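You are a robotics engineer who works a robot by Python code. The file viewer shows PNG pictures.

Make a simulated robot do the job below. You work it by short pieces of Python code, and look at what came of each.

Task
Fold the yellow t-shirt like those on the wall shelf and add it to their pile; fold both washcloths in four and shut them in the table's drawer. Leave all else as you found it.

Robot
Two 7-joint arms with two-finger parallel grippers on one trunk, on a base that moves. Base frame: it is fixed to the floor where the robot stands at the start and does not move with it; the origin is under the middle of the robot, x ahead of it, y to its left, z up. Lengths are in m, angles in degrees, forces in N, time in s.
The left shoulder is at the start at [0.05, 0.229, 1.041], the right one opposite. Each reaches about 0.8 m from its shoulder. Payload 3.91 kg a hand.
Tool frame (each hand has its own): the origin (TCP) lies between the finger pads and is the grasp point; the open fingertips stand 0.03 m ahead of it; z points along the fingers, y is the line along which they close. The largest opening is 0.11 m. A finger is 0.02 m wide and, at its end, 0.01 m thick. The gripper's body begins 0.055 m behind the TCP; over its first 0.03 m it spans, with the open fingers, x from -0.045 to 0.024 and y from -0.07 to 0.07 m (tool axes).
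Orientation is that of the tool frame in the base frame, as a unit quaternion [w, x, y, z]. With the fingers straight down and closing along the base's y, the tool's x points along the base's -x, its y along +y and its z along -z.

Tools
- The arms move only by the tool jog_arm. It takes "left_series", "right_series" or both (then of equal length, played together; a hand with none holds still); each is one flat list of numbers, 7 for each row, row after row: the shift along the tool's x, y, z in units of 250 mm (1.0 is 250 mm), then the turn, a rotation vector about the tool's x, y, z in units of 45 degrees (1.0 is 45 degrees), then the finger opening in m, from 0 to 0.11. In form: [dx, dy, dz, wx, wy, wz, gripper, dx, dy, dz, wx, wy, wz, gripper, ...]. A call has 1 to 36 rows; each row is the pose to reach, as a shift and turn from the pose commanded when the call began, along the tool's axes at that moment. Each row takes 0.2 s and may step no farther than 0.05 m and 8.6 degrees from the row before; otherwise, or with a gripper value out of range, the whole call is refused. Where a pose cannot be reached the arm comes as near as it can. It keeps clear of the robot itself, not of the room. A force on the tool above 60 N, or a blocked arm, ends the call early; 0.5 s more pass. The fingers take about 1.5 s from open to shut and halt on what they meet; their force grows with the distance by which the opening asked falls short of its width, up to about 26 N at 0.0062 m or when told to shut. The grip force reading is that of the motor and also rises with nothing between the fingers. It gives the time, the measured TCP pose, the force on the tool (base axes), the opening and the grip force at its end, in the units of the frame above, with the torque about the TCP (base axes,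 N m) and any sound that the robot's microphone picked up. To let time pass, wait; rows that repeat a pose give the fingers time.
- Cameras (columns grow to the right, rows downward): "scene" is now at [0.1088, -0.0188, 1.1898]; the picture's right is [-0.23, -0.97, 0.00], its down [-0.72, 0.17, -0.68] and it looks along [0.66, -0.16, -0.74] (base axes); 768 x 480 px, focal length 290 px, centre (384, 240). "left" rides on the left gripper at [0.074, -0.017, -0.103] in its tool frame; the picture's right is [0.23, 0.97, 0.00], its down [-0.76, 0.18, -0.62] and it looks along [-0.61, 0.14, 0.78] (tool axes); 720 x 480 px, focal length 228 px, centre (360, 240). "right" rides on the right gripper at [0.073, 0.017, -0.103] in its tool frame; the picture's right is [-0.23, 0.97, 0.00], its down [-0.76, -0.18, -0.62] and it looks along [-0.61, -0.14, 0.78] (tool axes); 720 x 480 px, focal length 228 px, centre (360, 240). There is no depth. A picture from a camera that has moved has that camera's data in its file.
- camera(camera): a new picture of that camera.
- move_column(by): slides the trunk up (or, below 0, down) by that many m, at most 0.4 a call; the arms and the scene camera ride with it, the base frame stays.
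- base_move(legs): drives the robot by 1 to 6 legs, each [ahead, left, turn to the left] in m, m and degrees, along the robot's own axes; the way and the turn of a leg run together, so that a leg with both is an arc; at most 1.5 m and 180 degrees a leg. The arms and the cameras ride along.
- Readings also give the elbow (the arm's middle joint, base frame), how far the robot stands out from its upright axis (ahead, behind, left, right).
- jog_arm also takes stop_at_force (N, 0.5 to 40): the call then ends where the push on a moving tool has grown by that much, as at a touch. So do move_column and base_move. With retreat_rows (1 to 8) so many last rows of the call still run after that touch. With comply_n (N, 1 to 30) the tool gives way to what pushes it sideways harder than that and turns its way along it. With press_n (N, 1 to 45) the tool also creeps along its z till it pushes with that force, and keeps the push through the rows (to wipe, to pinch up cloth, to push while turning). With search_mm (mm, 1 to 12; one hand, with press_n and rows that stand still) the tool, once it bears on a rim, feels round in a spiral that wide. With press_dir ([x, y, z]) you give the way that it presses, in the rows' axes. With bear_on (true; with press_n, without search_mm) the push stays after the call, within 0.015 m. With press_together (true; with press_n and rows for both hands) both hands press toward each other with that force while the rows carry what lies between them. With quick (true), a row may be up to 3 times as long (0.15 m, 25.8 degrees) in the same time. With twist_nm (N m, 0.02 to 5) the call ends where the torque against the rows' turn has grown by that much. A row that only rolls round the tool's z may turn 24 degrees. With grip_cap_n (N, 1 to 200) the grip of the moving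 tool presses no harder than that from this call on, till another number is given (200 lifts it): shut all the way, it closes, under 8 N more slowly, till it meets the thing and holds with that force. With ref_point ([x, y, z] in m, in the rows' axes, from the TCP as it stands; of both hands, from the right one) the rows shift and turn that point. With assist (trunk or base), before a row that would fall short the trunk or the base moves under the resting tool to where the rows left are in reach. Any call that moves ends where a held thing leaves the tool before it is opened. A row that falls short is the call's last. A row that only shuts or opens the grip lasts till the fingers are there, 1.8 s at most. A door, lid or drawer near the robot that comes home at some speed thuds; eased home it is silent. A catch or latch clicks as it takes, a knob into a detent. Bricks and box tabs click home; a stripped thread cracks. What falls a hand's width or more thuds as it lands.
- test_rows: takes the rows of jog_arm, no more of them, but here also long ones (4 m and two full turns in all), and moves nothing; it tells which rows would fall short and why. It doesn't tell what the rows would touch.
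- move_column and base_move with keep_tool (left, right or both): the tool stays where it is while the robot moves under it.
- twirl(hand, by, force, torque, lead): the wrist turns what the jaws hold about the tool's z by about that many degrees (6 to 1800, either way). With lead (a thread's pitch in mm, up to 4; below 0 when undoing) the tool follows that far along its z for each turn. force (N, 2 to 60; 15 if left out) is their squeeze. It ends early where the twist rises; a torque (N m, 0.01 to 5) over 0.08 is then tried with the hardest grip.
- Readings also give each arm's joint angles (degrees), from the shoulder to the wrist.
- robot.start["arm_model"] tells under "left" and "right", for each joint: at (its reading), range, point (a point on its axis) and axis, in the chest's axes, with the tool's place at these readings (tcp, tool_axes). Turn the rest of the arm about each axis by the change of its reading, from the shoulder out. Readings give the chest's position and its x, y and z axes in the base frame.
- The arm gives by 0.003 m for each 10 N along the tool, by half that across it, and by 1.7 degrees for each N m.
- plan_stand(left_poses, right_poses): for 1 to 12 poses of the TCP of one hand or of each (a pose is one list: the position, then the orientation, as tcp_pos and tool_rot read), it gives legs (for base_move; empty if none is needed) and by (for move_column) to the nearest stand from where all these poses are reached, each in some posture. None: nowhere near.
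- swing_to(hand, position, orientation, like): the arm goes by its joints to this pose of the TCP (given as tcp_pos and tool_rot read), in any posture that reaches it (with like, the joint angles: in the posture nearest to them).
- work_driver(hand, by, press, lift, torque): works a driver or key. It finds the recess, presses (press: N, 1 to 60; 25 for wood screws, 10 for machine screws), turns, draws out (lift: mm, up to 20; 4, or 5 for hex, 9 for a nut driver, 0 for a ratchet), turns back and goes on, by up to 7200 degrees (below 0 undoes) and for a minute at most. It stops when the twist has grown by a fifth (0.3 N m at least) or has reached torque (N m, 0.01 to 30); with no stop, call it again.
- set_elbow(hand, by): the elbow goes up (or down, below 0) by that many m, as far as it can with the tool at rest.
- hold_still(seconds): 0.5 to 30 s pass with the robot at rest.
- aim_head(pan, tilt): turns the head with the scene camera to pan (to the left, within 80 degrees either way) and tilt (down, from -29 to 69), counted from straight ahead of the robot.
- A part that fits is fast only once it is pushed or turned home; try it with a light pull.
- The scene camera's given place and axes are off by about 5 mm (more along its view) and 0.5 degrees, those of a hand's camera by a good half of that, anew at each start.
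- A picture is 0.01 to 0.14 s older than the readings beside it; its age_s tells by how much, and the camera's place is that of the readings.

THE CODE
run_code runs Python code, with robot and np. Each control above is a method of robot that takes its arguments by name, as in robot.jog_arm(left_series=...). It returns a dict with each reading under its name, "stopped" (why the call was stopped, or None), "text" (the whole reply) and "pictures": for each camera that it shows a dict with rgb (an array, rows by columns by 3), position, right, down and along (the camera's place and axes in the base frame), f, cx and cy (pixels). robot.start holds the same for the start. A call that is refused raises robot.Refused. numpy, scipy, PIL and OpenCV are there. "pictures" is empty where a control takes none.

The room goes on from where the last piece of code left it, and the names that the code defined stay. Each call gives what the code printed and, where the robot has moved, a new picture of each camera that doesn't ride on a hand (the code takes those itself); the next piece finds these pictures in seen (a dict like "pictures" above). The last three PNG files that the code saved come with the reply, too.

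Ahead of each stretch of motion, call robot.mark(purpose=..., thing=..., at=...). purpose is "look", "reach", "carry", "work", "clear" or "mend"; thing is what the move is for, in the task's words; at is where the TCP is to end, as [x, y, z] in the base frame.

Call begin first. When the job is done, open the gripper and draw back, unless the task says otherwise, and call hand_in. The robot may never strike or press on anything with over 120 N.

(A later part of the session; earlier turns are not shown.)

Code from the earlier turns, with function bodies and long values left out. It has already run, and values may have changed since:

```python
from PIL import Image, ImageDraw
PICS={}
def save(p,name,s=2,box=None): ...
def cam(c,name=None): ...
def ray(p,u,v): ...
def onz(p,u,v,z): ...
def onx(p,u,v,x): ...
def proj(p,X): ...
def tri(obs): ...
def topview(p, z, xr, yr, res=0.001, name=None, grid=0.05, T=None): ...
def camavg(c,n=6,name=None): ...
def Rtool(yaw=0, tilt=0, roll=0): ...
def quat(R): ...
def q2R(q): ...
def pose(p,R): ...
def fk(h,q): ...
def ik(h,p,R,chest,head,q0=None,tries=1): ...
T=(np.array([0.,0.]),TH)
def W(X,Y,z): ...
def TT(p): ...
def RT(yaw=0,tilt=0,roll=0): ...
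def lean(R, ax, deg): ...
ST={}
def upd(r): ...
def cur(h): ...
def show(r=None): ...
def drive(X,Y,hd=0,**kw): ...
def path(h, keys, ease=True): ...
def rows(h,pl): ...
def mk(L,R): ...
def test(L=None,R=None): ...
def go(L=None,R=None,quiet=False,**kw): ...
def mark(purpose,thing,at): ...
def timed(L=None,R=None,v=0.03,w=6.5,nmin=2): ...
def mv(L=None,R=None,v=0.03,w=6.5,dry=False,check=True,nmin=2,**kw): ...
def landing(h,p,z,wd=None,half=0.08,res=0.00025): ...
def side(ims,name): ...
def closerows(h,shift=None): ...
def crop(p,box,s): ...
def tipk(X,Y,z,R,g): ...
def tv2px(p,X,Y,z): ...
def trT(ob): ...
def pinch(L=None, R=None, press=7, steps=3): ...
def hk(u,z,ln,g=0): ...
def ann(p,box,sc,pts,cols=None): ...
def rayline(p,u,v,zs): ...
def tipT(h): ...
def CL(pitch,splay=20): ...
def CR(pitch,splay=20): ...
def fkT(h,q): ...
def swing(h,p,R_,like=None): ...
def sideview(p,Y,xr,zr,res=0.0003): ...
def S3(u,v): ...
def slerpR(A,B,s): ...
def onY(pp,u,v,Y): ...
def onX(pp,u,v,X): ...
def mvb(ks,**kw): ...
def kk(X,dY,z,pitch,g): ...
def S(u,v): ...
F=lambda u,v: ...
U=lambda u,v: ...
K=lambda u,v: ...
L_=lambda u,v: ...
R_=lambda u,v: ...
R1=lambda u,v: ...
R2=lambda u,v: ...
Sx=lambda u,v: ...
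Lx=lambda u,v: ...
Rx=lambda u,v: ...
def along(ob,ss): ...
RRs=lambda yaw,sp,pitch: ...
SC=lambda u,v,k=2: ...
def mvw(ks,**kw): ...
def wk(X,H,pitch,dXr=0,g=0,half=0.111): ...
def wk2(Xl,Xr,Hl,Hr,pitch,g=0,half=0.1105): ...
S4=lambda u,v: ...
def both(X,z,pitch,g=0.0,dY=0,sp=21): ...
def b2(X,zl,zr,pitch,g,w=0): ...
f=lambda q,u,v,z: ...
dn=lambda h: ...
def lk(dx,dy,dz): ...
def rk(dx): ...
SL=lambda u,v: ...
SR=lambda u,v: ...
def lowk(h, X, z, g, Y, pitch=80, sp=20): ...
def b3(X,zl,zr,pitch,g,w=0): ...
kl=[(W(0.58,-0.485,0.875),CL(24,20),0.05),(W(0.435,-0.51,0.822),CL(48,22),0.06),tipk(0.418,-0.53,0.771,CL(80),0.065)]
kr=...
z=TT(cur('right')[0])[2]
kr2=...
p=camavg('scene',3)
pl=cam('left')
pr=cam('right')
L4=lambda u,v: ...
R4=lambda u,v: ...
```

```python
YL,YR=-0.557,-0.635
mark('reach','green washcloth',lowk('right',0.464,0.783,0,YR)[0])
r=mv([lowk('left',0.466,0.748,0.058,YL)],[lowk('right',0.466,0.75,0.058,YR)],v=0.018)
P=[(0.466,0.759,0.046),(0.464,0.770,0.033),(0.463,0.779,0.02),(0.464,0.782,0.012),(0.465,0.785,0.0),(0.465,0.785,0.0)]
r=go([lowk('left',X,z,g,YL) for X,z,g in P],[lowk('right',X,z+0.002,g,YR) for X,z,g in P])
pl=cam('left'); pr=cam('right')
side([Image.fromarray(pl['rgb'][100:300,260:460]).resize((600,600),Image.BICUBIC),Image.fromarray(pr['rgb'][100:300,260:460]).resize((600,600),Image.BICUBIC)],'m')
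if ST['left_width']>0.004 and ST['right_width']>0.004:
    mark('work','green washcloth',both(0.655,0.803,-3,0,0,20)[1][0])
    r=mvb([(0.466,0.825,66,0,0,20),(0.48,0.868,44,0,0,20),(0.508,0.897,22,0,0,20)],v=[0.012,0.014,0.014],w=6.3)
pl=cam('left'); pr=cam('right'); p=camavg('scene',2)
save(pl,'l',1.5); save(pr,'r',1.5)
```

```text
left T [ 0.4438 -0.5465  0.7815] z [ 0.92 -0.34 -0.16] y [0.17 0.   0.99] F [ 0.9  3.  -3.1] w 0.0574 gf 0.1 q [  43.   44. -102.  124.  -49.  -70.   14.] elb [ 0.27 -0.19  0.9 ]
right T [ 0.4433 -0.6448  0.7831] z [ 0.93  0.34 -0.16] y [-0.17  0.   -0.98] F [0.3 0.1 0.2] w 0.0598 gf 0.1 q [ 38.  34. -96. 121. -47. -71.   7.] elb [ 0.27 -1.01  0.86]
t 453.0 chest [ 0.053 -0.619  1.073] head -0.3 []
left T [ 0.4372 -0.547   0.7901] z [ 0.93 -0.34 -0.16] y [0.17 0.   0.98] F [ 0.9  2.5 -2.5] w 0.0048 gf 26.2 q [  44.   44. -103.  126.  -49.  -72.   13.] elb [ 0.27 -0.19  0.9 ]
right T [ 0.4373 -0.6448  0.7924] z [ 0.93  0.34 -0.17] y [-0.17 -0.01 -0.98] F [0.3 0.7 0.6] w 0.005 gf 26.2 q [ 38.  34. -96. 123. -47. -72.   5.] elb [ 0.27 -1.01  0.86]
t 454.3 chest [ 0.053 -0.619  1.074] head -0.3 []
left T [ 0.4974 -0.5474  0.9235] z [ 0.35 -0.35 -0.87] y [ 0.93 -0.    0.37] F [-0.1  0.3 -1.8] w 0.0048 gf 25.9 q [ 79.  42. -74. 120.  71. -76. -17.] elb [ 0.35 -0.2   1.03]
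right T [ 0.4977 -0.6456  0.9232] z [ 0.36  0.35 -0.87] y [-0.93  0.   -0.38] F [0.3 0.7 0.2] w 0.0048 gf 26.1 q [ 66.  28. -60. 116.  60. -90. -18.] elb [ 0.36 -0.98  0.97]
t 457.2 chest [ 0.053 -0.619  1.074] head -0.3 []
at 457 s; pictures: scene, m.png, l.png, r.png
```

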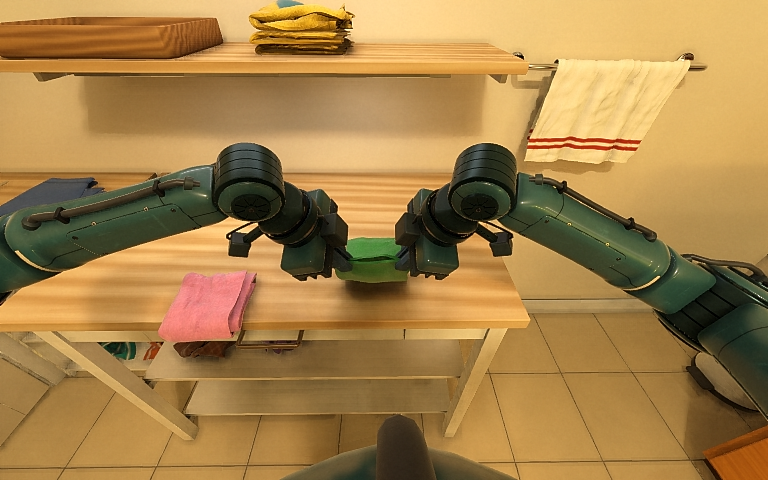

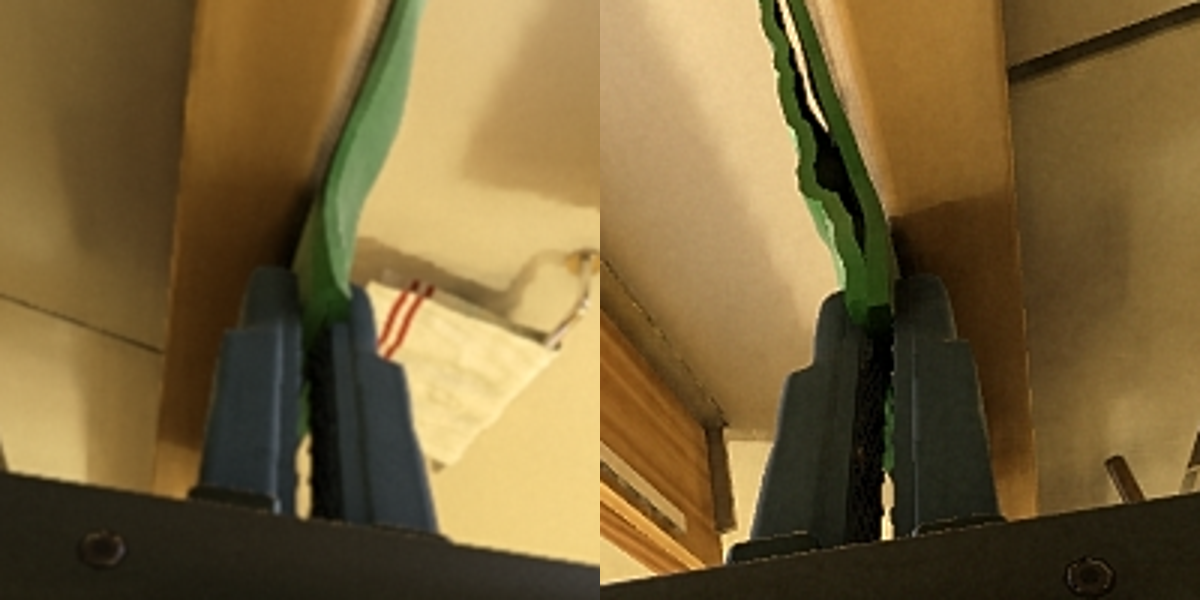

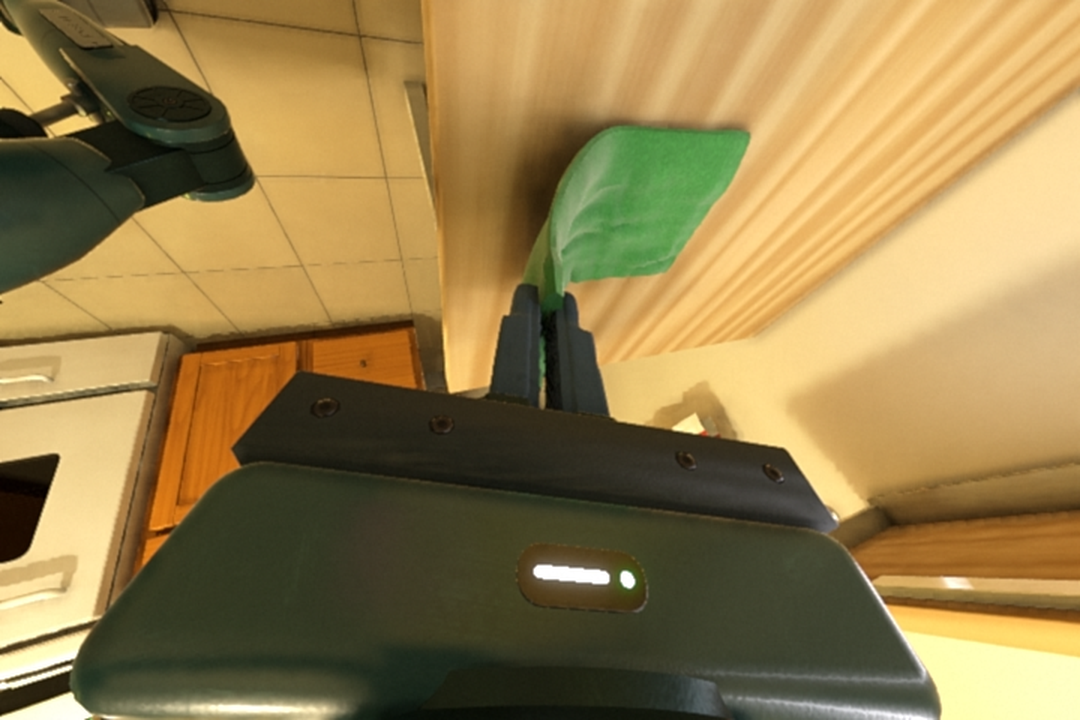

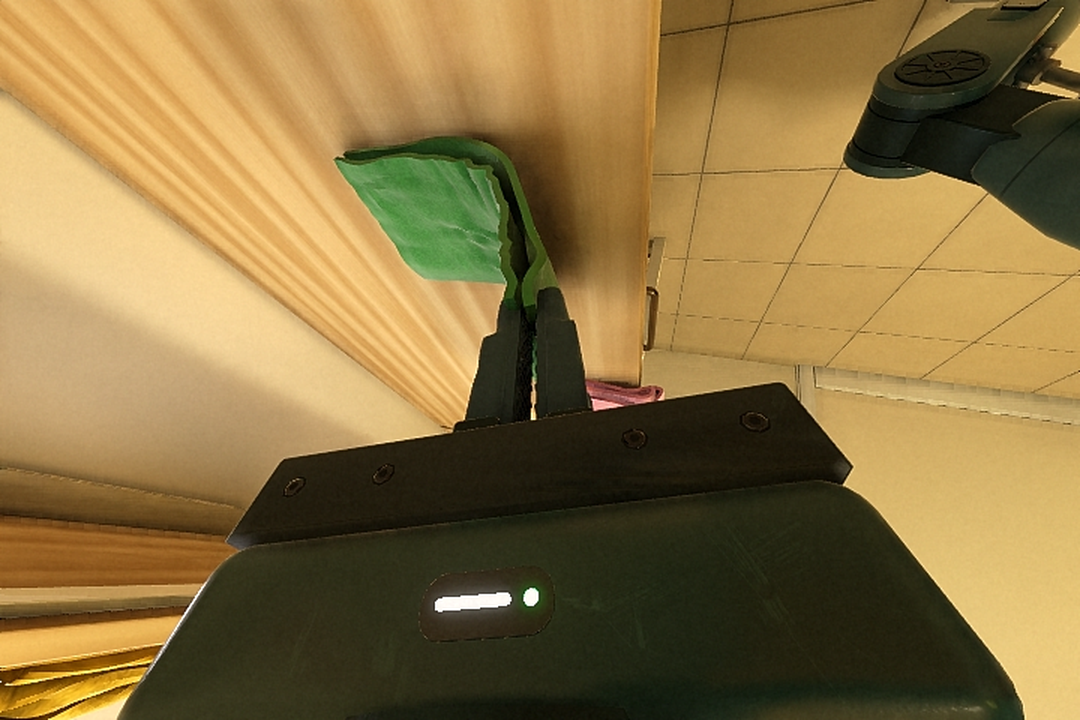

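```python
fl=TT(onz(pl,749/1.5,133/1.5,0.785)); fr=TT(onz(pr,337/1.5,159/1.5,0.786)); print(fl,fr,TT(onz(pl,620/1.5,127/1.5,0.785)),TT(onz(pr,440/1.5,138/1.5,0.782)))
def b4(Xl,Xr,zl,zr,pitch,g,dl=0,dr=0): return tipk(Xl,YL+dl,zl,CL(pitch,20),g),tipk(Xr,YR+dr,zr,CR(pitch,20),g)
XL,XR=fl[0]-0.019,fr[0]-0.021
a=[b4(0.565,0.567,0.897,0.897,13,0),b4(XL-0.035,XR-0.035,0.858,0.858,4,0,0.001,0.001),b4(XL-0.008,XR-0.008,0.821,0.821,0,0,0.002,0.002),b4(XL,XR,0.806,0.804,-1,0,0.002,0.002)]
print(XL,XR)
mv([x[0] for x in a],[x[1] for x in a],v=[0.016,0.016,0.013,0.007],dry=True)
```

```text
[ 0.6946 -0.5326  0.785 ] [ 0.7068 -0.6418  0.786 ] [ 0.59   -0.5356  0.785 ] [ 0.6112 -0.6496  0.782 ]
0.6755681482471457 0.6858000490129678
ok 18 rows
at 457 s; pictures: scene
```

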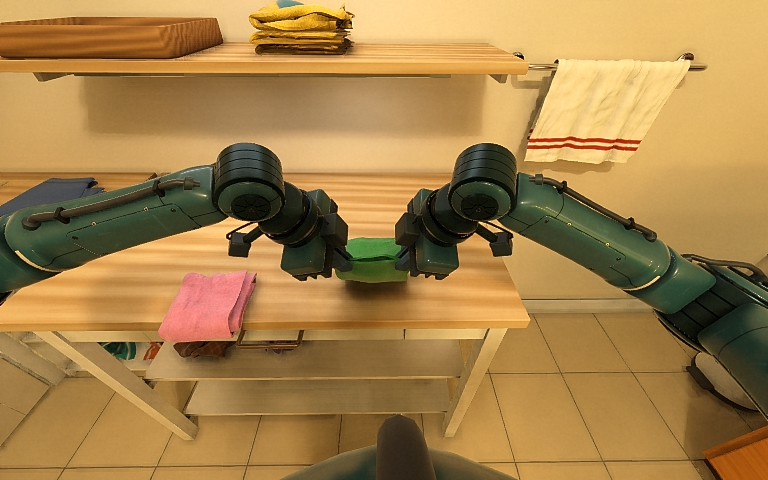

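```python
XL,XR=0.677,0.682
a=[b4(0.565,0.567,0.897,0.897,13,0),b4(XL-0.035,XR-0.035,0.858,0.858,4,0,0.001,0.001),b4(XL-0.008,XR-0.008,0.821,0.821,0,0,0.002,0.002),b4(XL,XR,0.806,0.804,-1,0,0.002,0.002)]
r=mv([x[0] for x in a],[x[1] for x in a],v=[0.016,0.016,0.013,0.007])
pl=cam('left'); pr=cam('right'); p=camavg('scene',2)
save(pl,'l',3,(200,80,480,290)); save(pr,'r',3,(260,80,540,290)); save(p,'s',5,(290,190,470,320))
```

```text
left T [ 0.6775 -0.5436  0.8337] z [-0.01 -0.34 -0.94] y [ 1.    0.   -0.01] F [-0.  -1.9  0. ] w 0.0048 gf 25.7 q [ 78.  11. -74.  41.  90. -82. -63.] elb [ 0.41 -0.35  1.02]
right T [ 0.682  -0.643   0.8312] z [-0.02  0.34 -0.94] y [-1.    0.    0.02] F [-0.2  1.7  0.7] w 0.0048 gf 25.5 q [ 77.  -3. -58.  26.  74. -84. -66.] elb [ 0.41 -0.82  1.01]
t 461.1 chest [ 0.053 -0.619  1.074] head -0.3 []
at 461 s; pictures: scene, l.png, r.png, s.png
```

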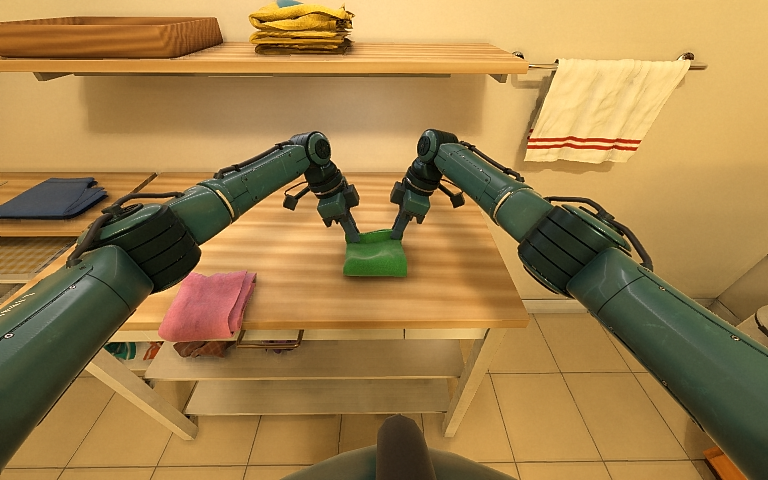

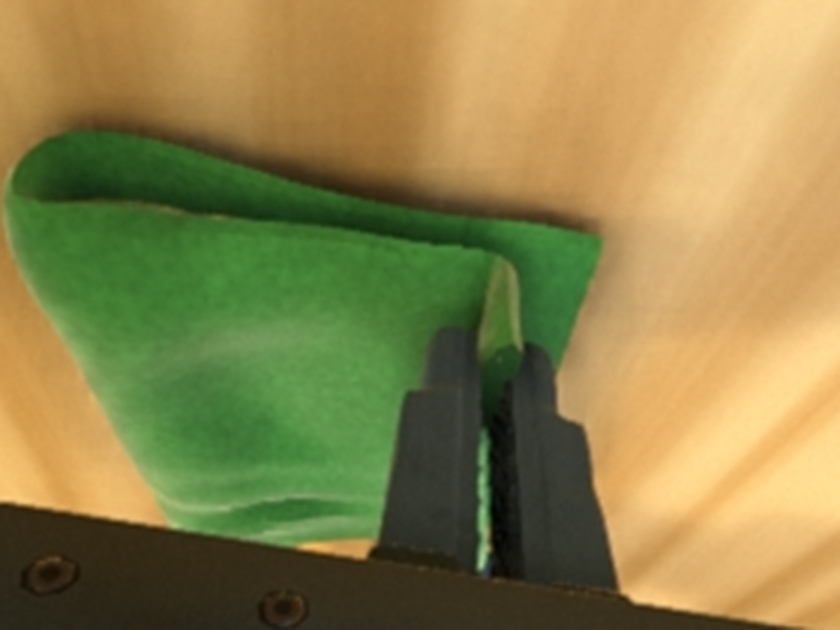

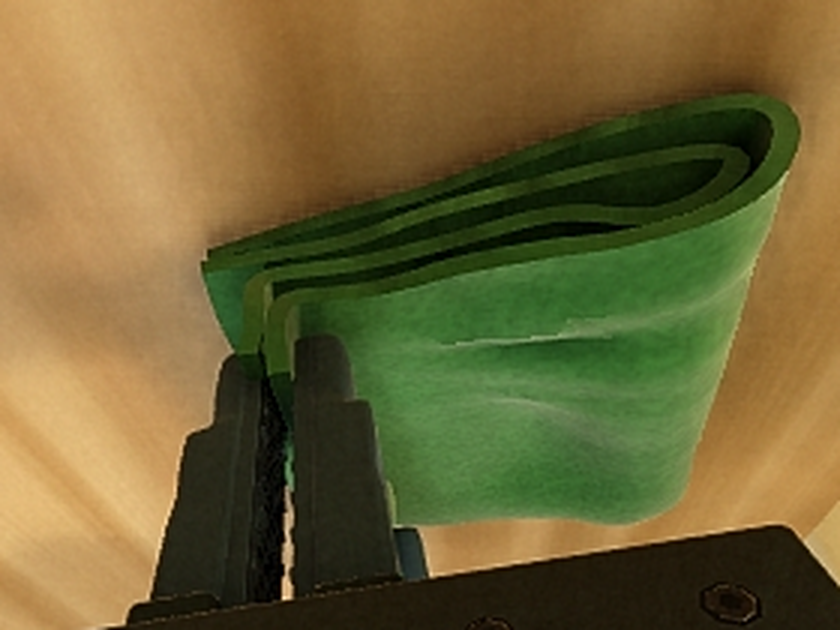

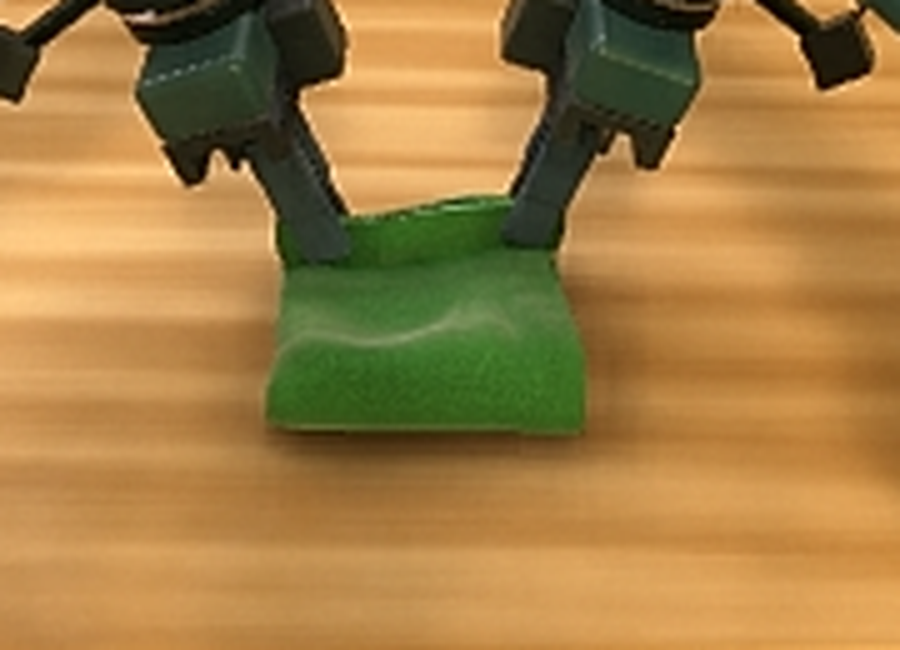

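```python
mark('clear','green washcloth',W(0.69,-0.6,0.87))
a=[b4(XL+0.001,XR,0.808,0.805,0,0.014,0.001,0.003),b4(XL+0.003,XR+0.001,0.81,0.807,1,0.02,0.001,0.003),b4(XL+0.011,XR+0.008,0.812,0.809,3,0.02,0.001,0.003),b4(XL+0.020,XR+0.016,0.815,0.812,6,0.02,0.001,0.003),
   b4(XL+0.027,XR+0.022,0.825,0.822,9,0.02,0.004,0.001),b4(XL+0.024,XR+0.018,0.842,0.838,11,0.02,0.015,-0.002),b4(XL+0.012,XR+0.005,0.856,0.848,13,0.02,0.035,-0.003)]
r=go([x[0] for x in a],[x[1] for x in a])
pl=cam('left'); pr=cam('right'); p=camavg('scene',3)
save(pl,'l',1.5); save(pr,'r',1.5); topview(p,0.795,(0.52,0.76),(-0.72,-0.48),0.0004,'tv',0.02,T)
```

```text
left T [ 0.6823 -0.5118  0.883 ] z [ 0.21 -0.34 -0.92] y [0.97 0.   0.22] F [ 0.   0.2 -1.5] w 0.0199 gf 0.0 q [ 81.  24. -75.  63.  86. -74. -56.] elb [ 0.39 -0.28  1.03]
right T [ 0.6816 -0.6488  0.8752] z [ 0.21  0.34 -0.92] y [-0.98  0.   -0.22] F [ 0.4  0.  -0.1] w 0.0199 gf 0.1 q [ 74.  10. -62.  56.  70. -79. -53.] elb [ 0.4  -0.89  1.  ]
t 463.1 chest [ 0.053 -0.619  1.073] head -0.3 []
at 463 s; pictures: scene, l.png, r.png, tv.png
```

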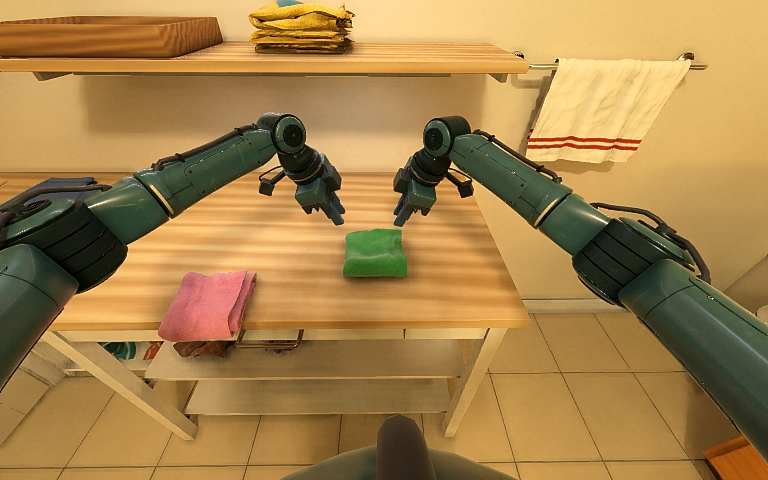

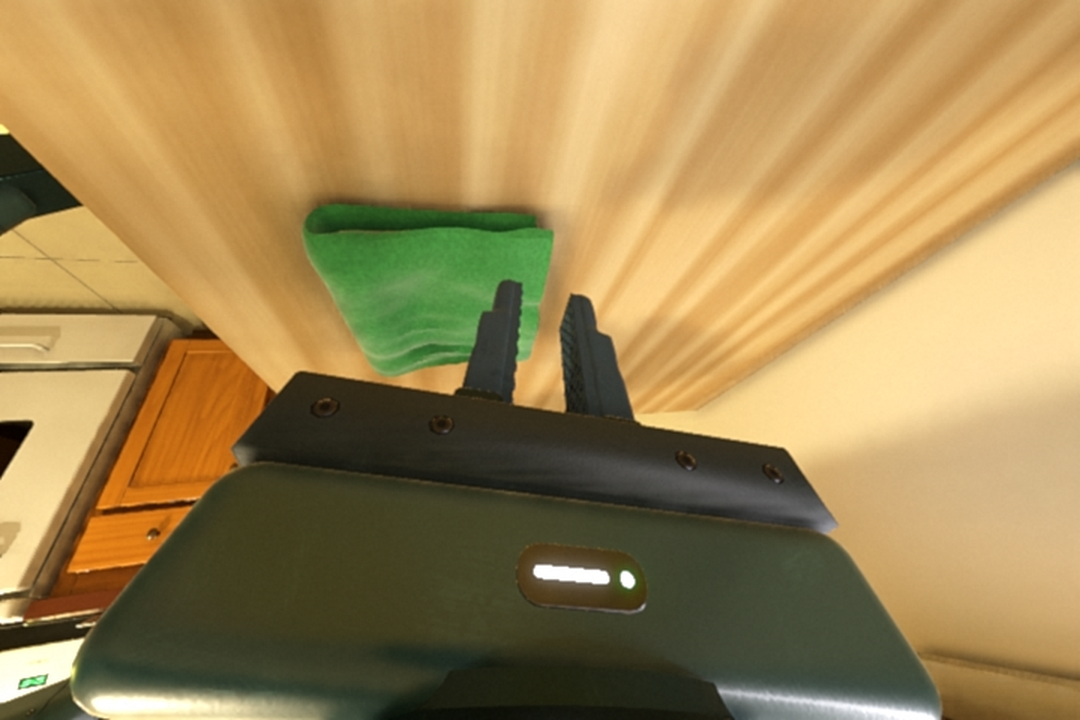

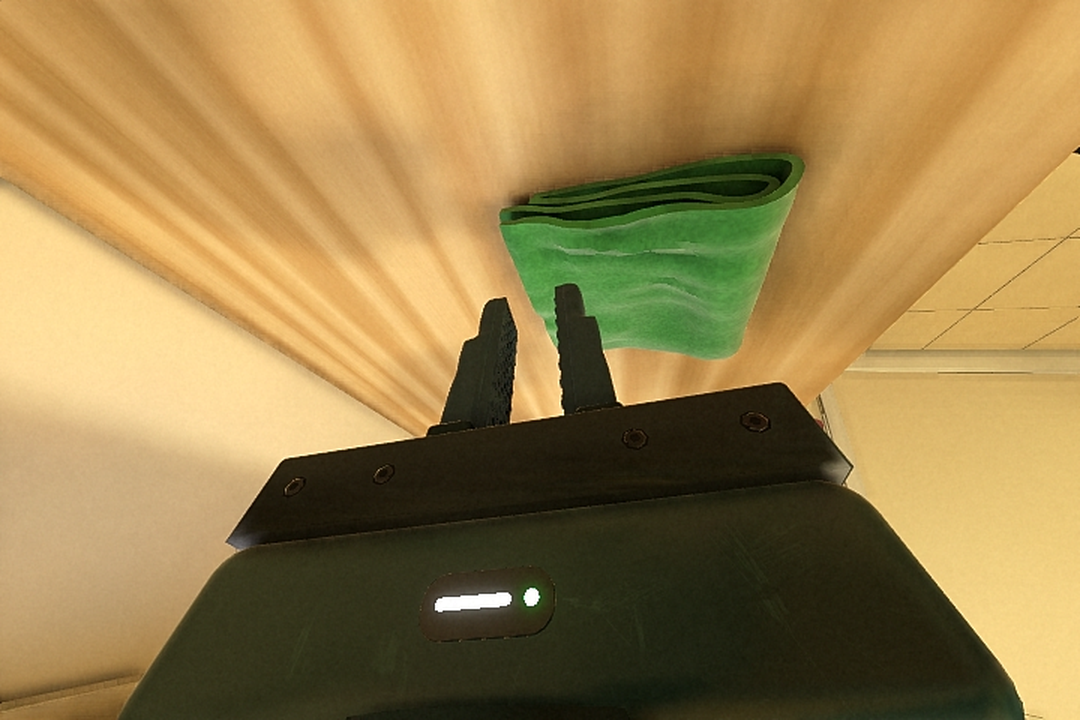

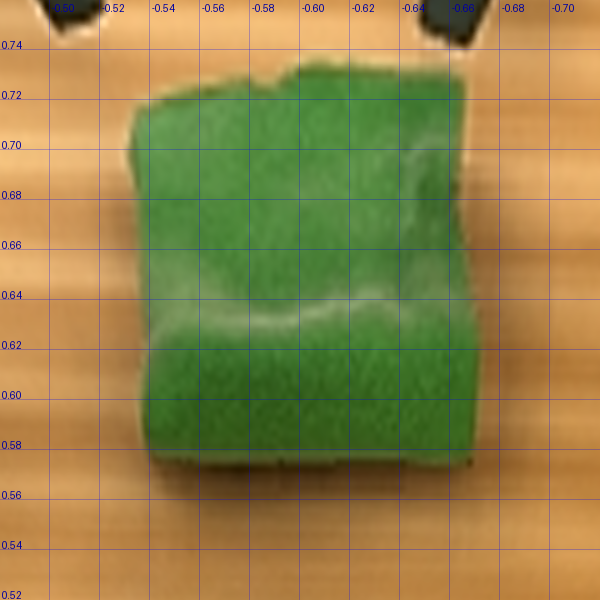

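```python
Rp=CL(12,18)
mark('reach','green washcloth',tipk(0.648,-0.595,0.797,Rp,0)[0])
r=mv([tipk(0.665,-0.565,0.842,CL(13,19),0.014),tipk(0.648,-0.595,0.81,Rp,0.012)],
     [tipk(0.675,-0.695,0.862,CR(20,20),0.03),tipk(0.65,-0.745,0.872,CR(32,20),0.04)],v=0.02)
r=go([(2,tipk(0.648,-0.595,0.80,Rp,0)[0],Rp,0.012),(2,None,None,0.012)],None,press_n=2.5,press_dir=dn('left'))
t=tipT('left'); print(t)
mark('carry','green washcloth',tipk(t[0]-0.132,-0.505,t[2],Rp,0)[0])
r=go([(9,tipk(t[0]-0.132,-0.505,t[2],Rp,0)[0],Rp,0.012)],None,press_n=2.5,press_dir=dn('left'))
p=camavg('scene',3); pl=cam('left'); save(p,'s',4,(150,220,420,380)); save(pl,'l',1.5)
```

```text
left T [ 0.6422 -0.5862  0.8381] z [ 0.19 -0.31 -0.93] y [ 0.98 -0.01  0.2 ] F [-0.1  0.4 -1.2] w 0.0125 gf 0.1 q [ 77.  19. -78.  70.  79. -71. -43.] elb [ 0.4  -0.31  1.01]
right T [ 0.6347 -0.7554  0.8959] z [ 0.5   0.35 -0.79] y [-0.85 -0.   -0.53] F [0.2 0.3 0.2] w 0.0398 gf 0.0 q [ 63.  38. -57.  96.  61. -70. -47.] elb [ 0.33 -1.03  0.97]
t 465.0 chest [ 0.053 -0.619  1.073] head -0.3 []
left T [ 0.6418 -0.5855  0.8249] z [ 0.2  -0.31 -0.93] y [0.98 0.   0.21] F [-0.9  0.8  3. ] w 0.0125 gf 0.0 q [ 75.  19. -79.  70.  78. -70. -43.] elb [ 0.4  -0.31  1.  ]
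right T [ 0.6346 -0.7552  0.8962] z [ 0.5   0.35 -0.8 ] y [-0.85 -0.   -0.53] F [0.2 0.3 0.3] w 0.0398 gf 0.1 q [ 64.  38. -57.  95.  61. -70. -47.] elb [ 0.34 -1.03  0.97]
t 466.1 chest [ 0.053 -0.619  1.073] head -0.3 []
[ 0.6477 -0.5948  0.797 ]
left T [ 0.5111 -0.4961  0.8251] z [ 0.21 -0.31 -0.93] y [0.98 0.   0.22] F [ 1.2 -1.   3.8] w 0.012 gf 0.0 q [ 69.  47. -78. 111.  73. -70. -29.] elb [ 0.32 -0.18  1.  ]
right T [ 0.6347 -0.7554  0.896 ] z [ 0.5   0.35 -0.8 ] y [-0.85 -0.   -0.53] F [0.4 0.3 0.2] w 0.0398 gf 0.0 q [ 64.  38. -57.  95.  61. -70. -47.] elb [ 0.34 -1.03  0.97]
t 468.3 chest [ 0.053 -0.619  1.073] head -0.3 []
at 468 s; pictures: scene, s.png, l.png
```

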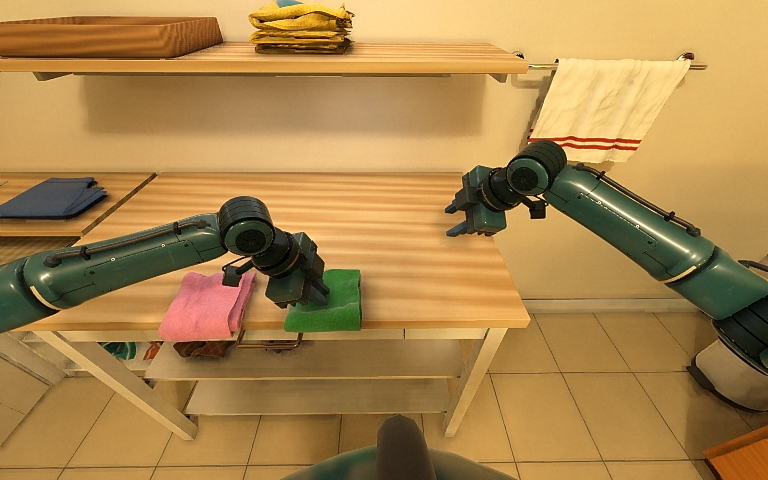

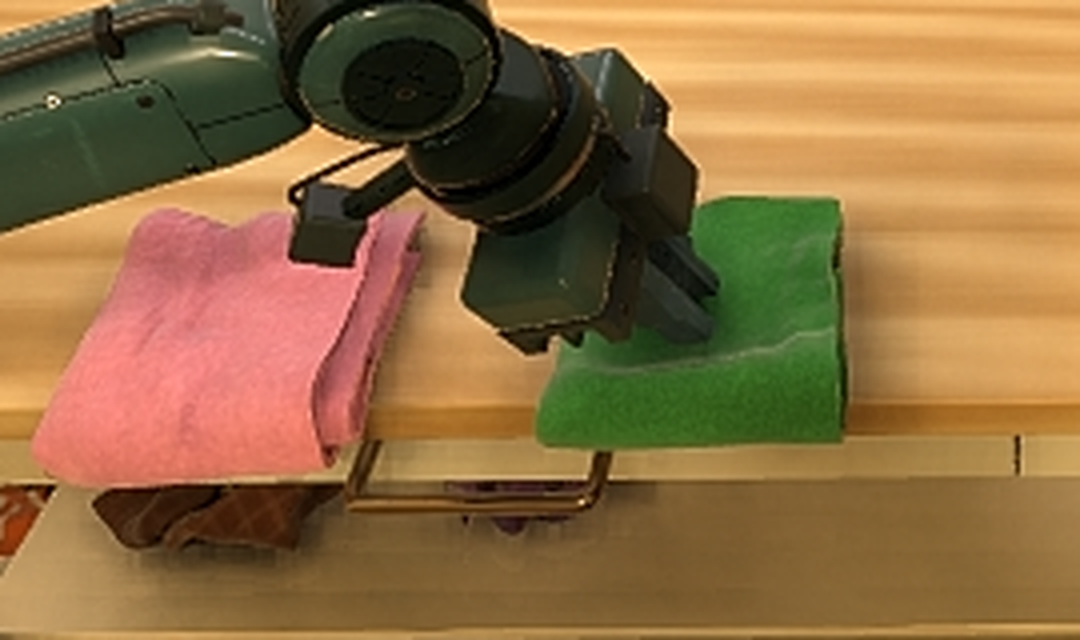

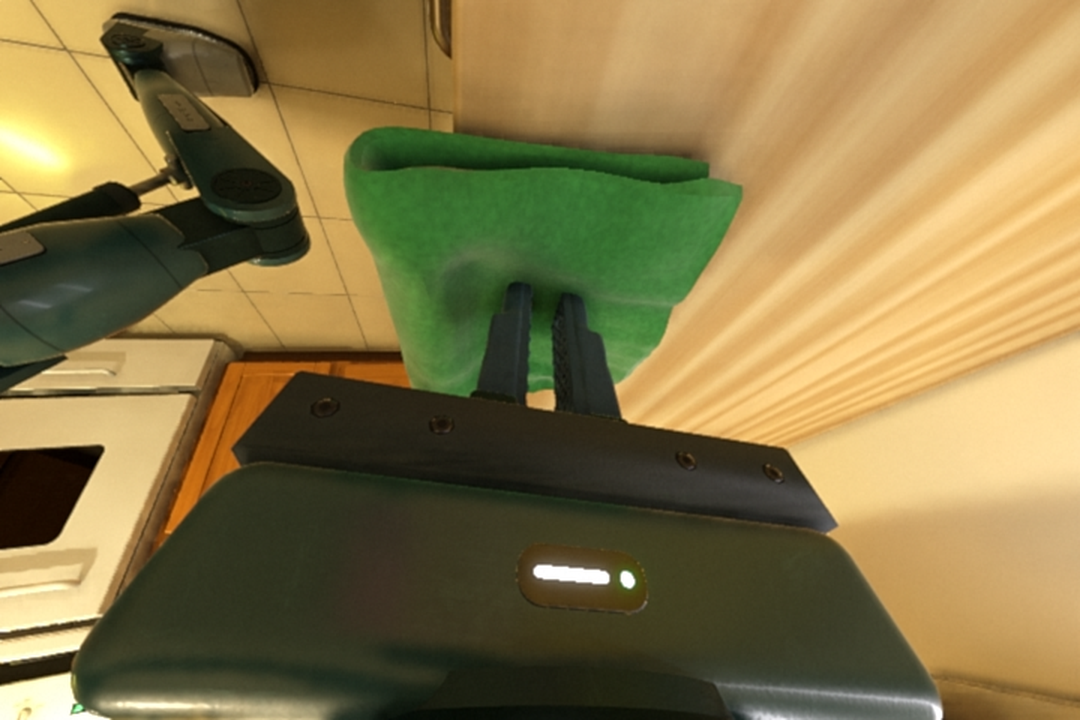

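```python
print('nose',np.round(TT(onz(pl,346/1.5,160/1.5,0.795)),4),'edge',np.round(TT(onz(pl,456/1.5,110/1.5,0.778)),4))
t=tipT('left'); Rp=cur('left')[1]
mark('clear','green washcloth',tipk(0.53,-0.48,0.865,CL(30,18),0)[0])
ks=[(2,)+tipk(t[0]-0.008,t[1],t[2],Rp,0.012),(2,)+tipk(t[0]-0.008,t[1]+0.002,0.83,CL(15,18),0.025),(3,)+tipk(0.53,-0.475,0.865,CL(30,18),0.05)]
r=go(ks,None)
mark('reach','drawer',W(0.46,-0.385,0.705))
r=drive(-0.16,-0.385,0); show(r)
p=camavg('scene',4); pl=cam('left'); pr=camavg('right',3); save(p,'s',2); save(pr,'r',1.5); save(pl,'l',1.5)
```

```text
nose [ 0.4519 -0.451   0.795 ] edge [ 0.4803 -0.4419  0.778 ]
left T [ 0.5153 -0.4651  0.888 ] z [ 0.47 -0.3  -0.83] y [ 0.87 -0.    0.49] F [-0.1  0.8 -1.6] w 0.0497 gf 0.0 q [ 71.  56. -74. 124.  62. -68. -26.] elb [ 0.29 -0.14  1.02]
right T [ 0.6348 -0.7553  0.896 ] z [ 0.5   0.35 -0.8 ] y [-0.85 -0.   -0.53] F [0.2 0.4 0.3] w 0.0398 gf 0.1 q [ 64.  38. -57.  95.  61. -70. -47.] elb [ 0.34 -1.03  0.97]
t 470.1 chest [ 0.053 -0.619  1.073] head -0.3 []
left T [ 0.3034 -0.2248  0.8877] z [ 0.47 -0.3  -0.83] y [0.87 0.   0.49] F [ 0.2  1.2 -1.6] w 0.0497 gf 0.0 q [ 71.  56. -74. 124.  62. -68. -26.] elb [0.07 0.09 1.02]
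right T [ 0.4251 -0.5142  0.8959] z [ 0.49  0.35 -0.8 ] y [-0.85 -0.01 -0.53] F [0.1 0.1 0.3] w 0.0398 gf 0.0 q [ 64.  38. -57.  95.  61. -70. -47.] elb [ 0.13 -0.79  0.97]
t 472.9 chest [-0.158 -0.382  1.073] head 0.1 []
at 473 s; pictures: scene, s.png, r.png, l.png
```

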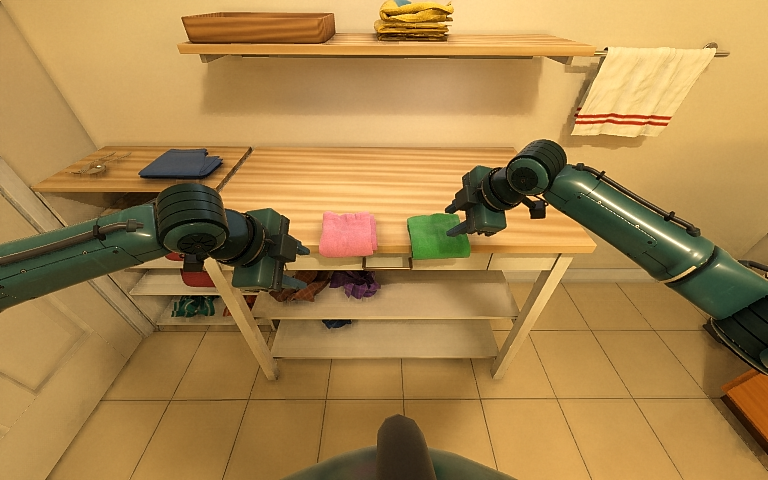

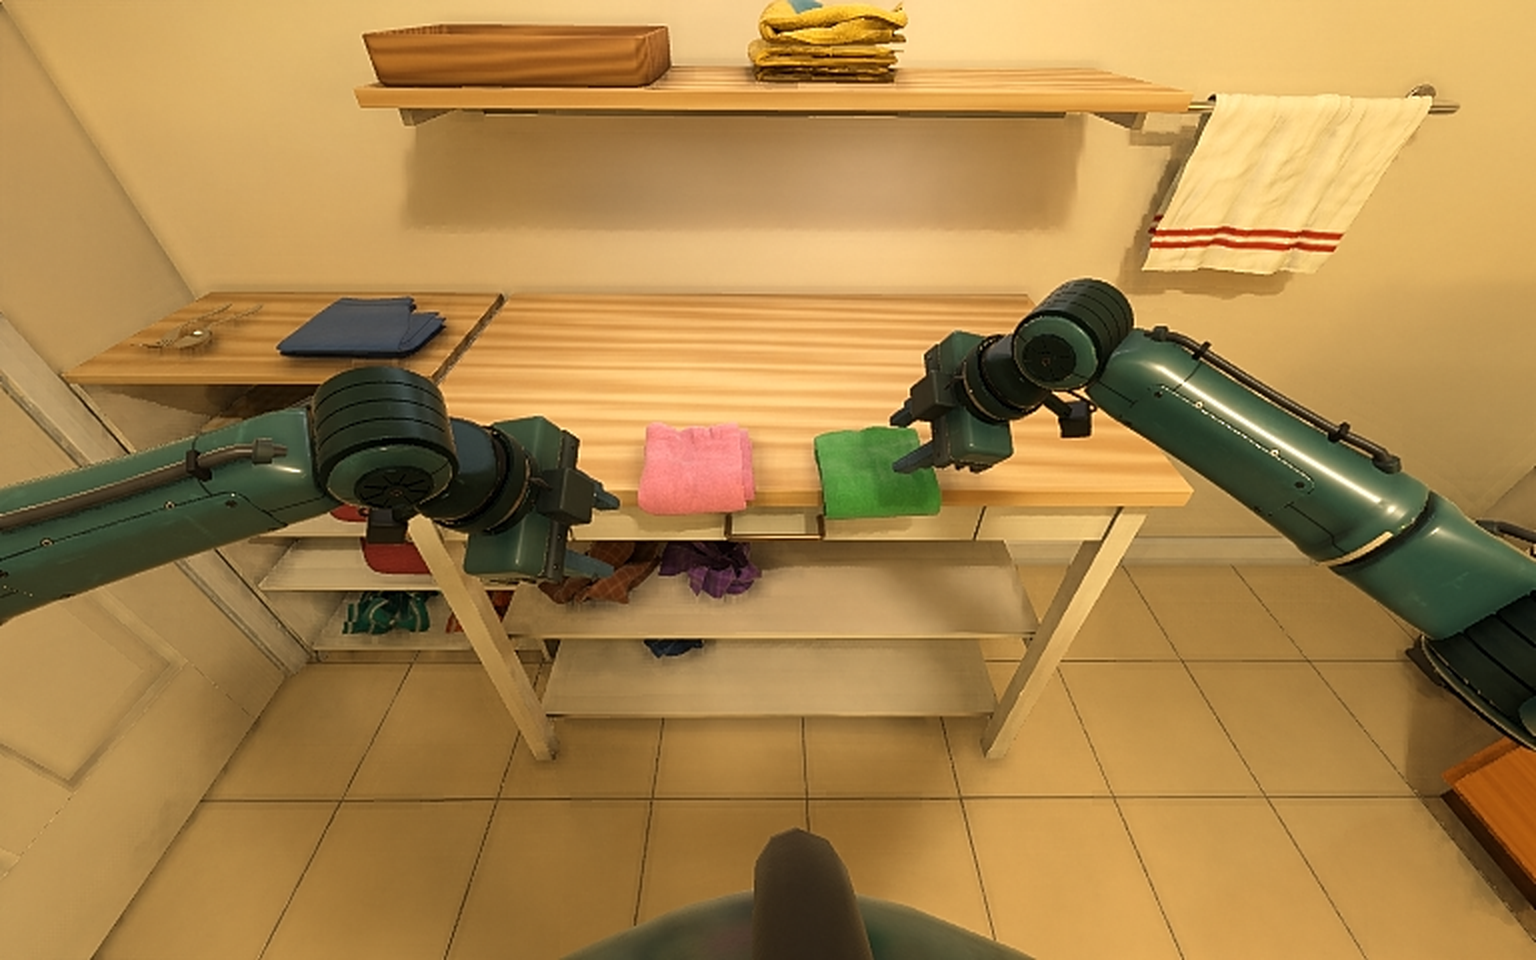

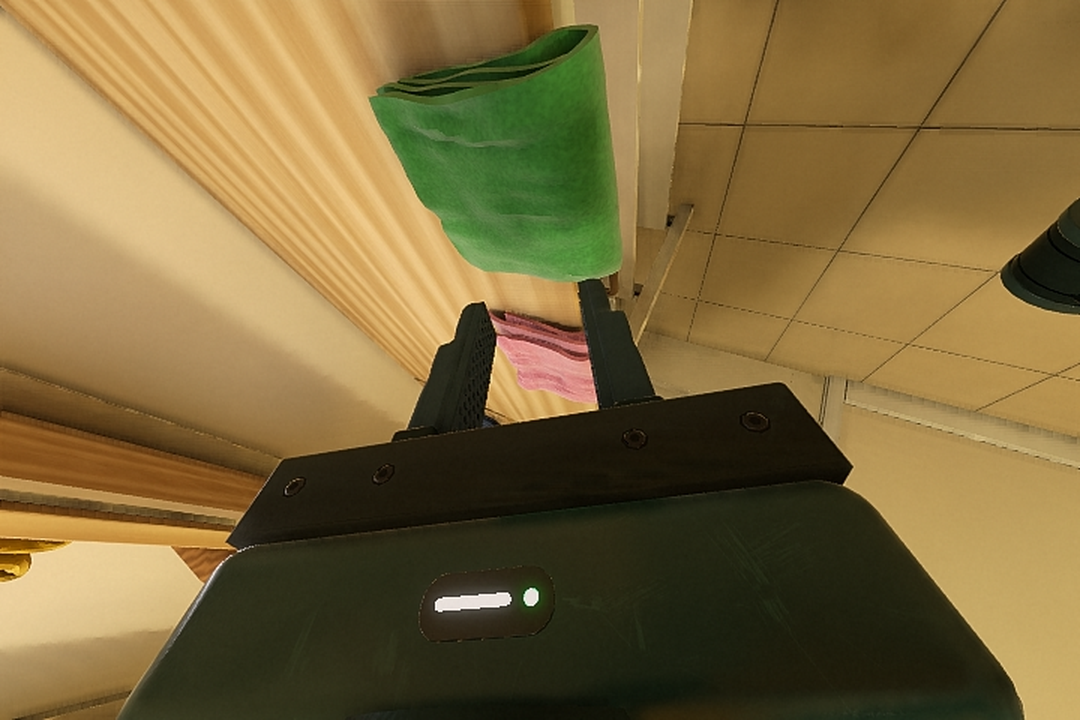

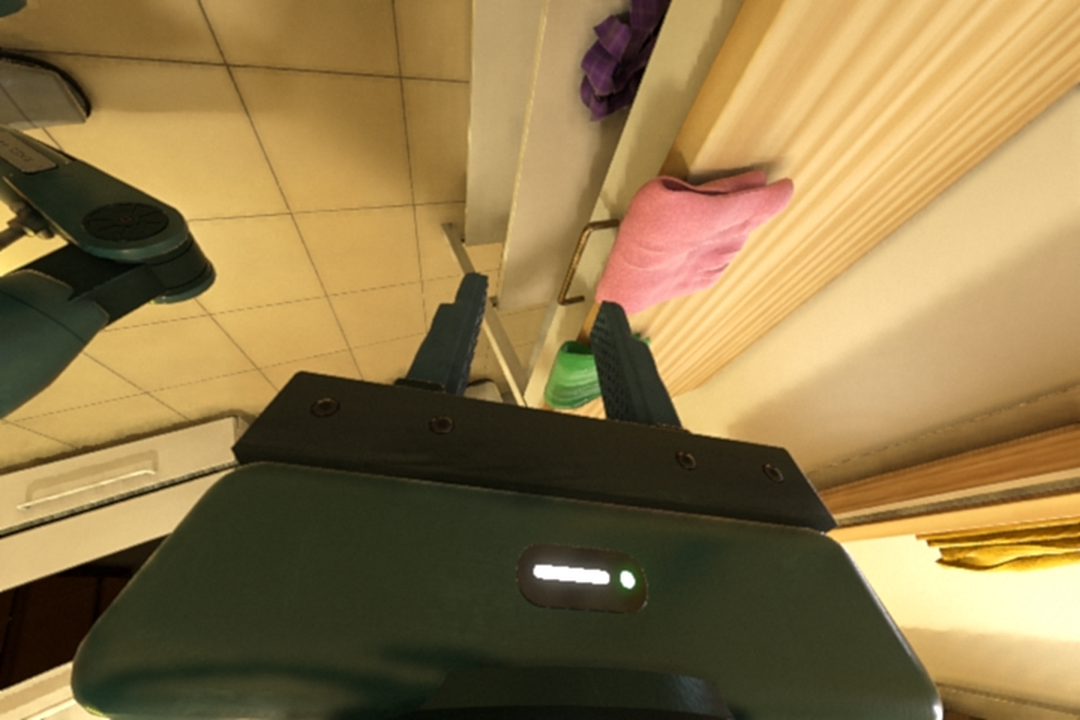

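```python
S2=lambda u,v:(p,u/2-3.5,v/2+2)
hl=trT([S2(729,537),(pl,587/1.5,229/1.5)]); hr=trT([S2(819,537),(pl,561/1.5,301/1.5)]); print(hl,hr)
print('edge',np.round(TT(onz(*S2(790,490),0.778)),4))
PICS['dl0']=pl; PICS['ds0']=p
RH=CL(88,8)
kl=[tipk(0.36,-0.30,0.78,CL(58,14),0.045),tipk(0.43,-0.378,0.706,RH,0.04)]
mv(kl,None,v=0.025,dry=True)
# the whole pull, for reach
print(robot.test_rows(**mk([tipk(0.485,-0.383,0.706,RH,0),tipk(0.33,-0.383,0.706,RH,0),tipk(0.24,-0.383,0.706,RH,0),tipk(0.17,-0.383,0.706,RH,0)],None))['text'])
```

```text
(array([ 0.4664, -0.3233,  0.709 ]), [array([ 0. , -0.6]), array([-0.9, -0.4])]) (array([ 0.4722, -0.4364,  0.7049]), [array([-0., -1.]), array([-1.2, -0.5])])
edge [ 0.475  -0.3986  0.778 ]
ok 11 rows
big step left [np.float64(0.28187121426278233), np.float64(59.208648211866446)]
left hand would fall short: row 3, 4 (row 3: the arm would meet the robot's body; short by 0.004 m and 0.0 degrees; no clear posture reaches the last pose from here; it does with the base -0.1 m ahead and 0.0 to the left; it does with the tool turned by [-2.0, 21.0, -21.0] degrees about the base axes; with assist the robot looks for a place from which the rows are in reach)
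at 473 s; pictures: scene
```

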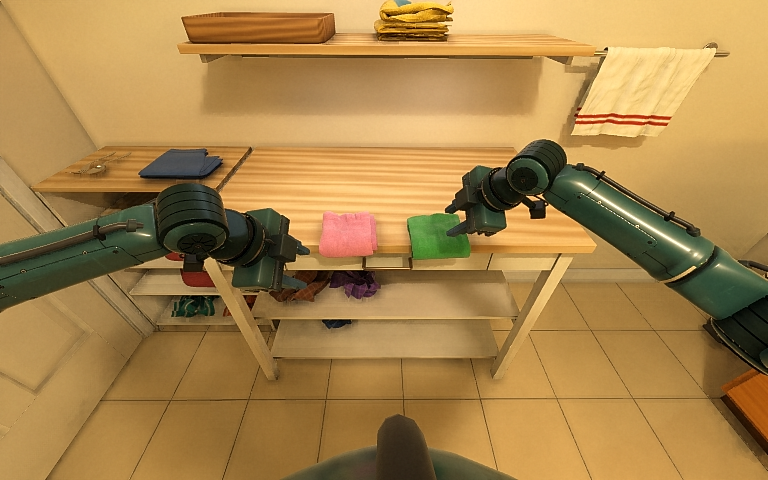

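```python
for sp in (20,28,35):
    RH=CL(88,sp)
    t=robot.test_rows(**mk([tipk(0.485,-0.383,0.706,RH,0)]+[tipk(x,-0.383,0.706,RH,0) for x in (0.30,0.26,0.22,0.18,0.14)],None))['text']; print(sp,t[:160])
RH=CL(88,25)
kl=[tipk(0.365,-0.295,0.78,CL(58,22),0.045),tipk(0.432,-0.364,0.707,RH,0.04)]
r=mv(kl,None,v=0.025)
pl=camavg('left',4); p=camavg('scene',3); save(pl,'l',1.5)
```

```text
big step left [np.float64(0.27945648338194573), np.float64(58.61721577511831)]
20 left hand would fall short: row 4, 5, 6 (row 4: the arm would meet the robot's body; short by 0.013 m and 0.0 degrees; no clear posture reaches the last pose fr
big step left [np.float64(0.27843438216510596), np.float64(59.4587101281494)]
28 left hand would fall short: row 4, 5, 6 (row 4: the arm would meet the robot's body; short by 0.01 m and 0.0 degrees; no clear posture reaches the last pose fro
big step left [np.float64(0.2779506655682555), np.float64(60.97495162978734)]
35 left hand would fall short: row 5, 6 (row 5: the arm would meet the robot's body; short by 0.027 m and 0.0 degrees; no clear posture reaches the last pose from 
left T [ 0.4047 -0.3517  0.7071] z [ 0.9  -0.43 -0.03] y [ 0.03 -0.    1.  ] F [ 1.3  2.6 -3. ] w 0.0408 gf 0.0 q [ 29.  20. -66.  74. -83. -29.  35.] elb [ 0.04 -0.06  0.82]
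right T [ 0.425  -0.5138  0.8958] z [ 0.49  0.35 -0.8 ] y [-0.85 -0.01 -0.53] F [0.2 0.3 0.4] w 0.0398 gf 0.1 q [ 63.  38. -57.  95.  61. -70. -47.] elb [ 0.13 -0.79  0.97]
t 475.5 chest [-0.158 -0.382  1.073] head 0.1 []
at 476 s; pictures: scene, l.png
```

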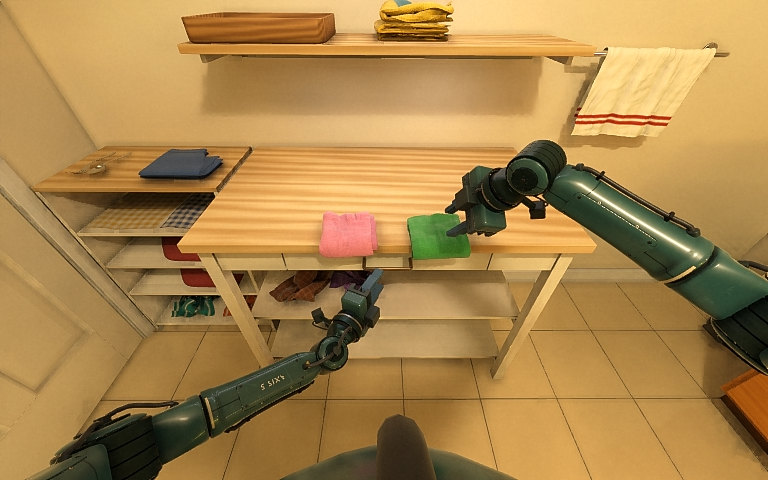

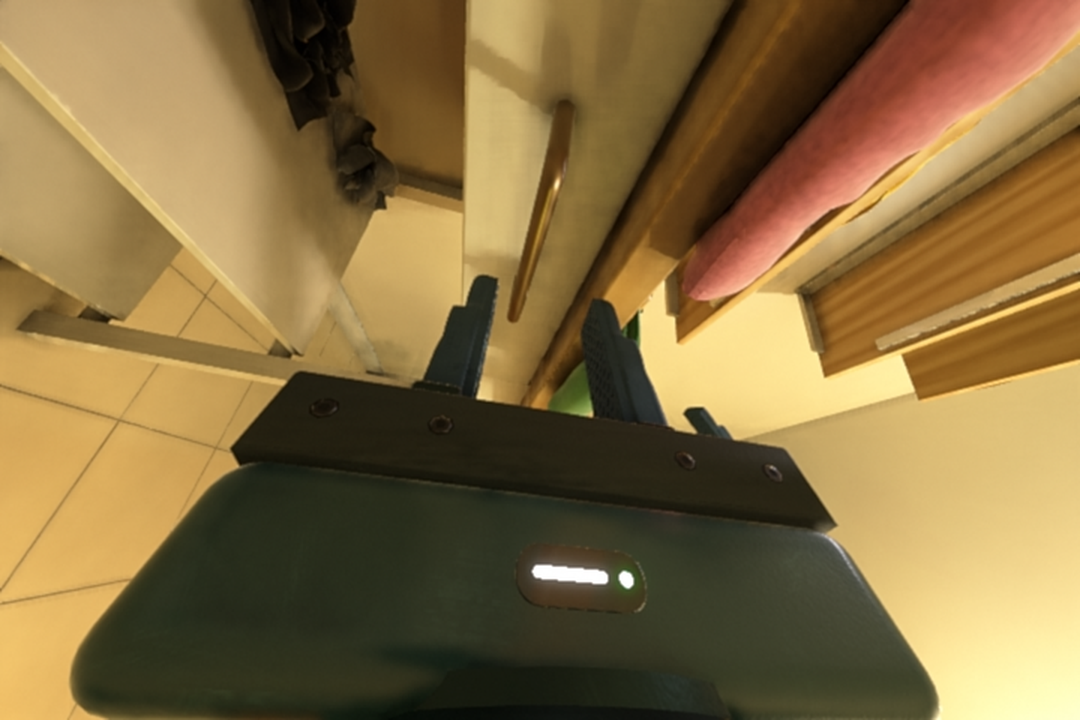

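```python
a0=PICS['dl0']; A=lambda u,v:(a0,u/1.5,v/1.5); B=lambda u,v:(pl,u/1.5,v/1.5)
print('Lc',trT([A(587,229),B(556,172)])); print('Rc',trT([A(561,301),B(513,316)]))
print('Lbase',trT([A(620,223),B(565,105)])); print('Rbase',trT([A(583,298),B(524,293)]))
print('cam',TT(pl['position']),tipT('left'))
for u,v in [(465,30),(464,300)]: print('front bottom',np.round(onX(pl,u/1.5,v/1.5,0.50),3))
for u,v in [(725,15),(610,235)]: print('front top',np.round(onX(pl,u/1.5,v/1.5,0.50),3))
```

```text
Lc (array([ 0.4769, -0.3318,  0.6999]), [array([ 0.1, -0.1]), array([0. , 0.3])])
Rc (array([ 0.4816, -0.4492,  0.6975]), [array([-0.6,  0.3]), array([ 0.3, -1.1])])
Lbase (array([ 0.5215, -0.3292,  0.6987]), [array([ 0.2, -0.3]), array([-0. ,  1.1])])
Rbase (array([ 0.5095, -0.4485,  0.7026]), [array([-2.5,  1.5]), array([ 1.4, -5.1])])
cam [ 0.3421 -0.2407  0.6915] [ 0.4319 -0.3644  0.7062]
front bottom [ 0.5   -0.304  0.656]
front bottom [ 0.5   -0.472  0.657]
front top [ 0.5   -0.279  0.741]
front top [ 0.5   -0.375  0.741]
at 476 s; pictures: none, as the robot has not moved
```

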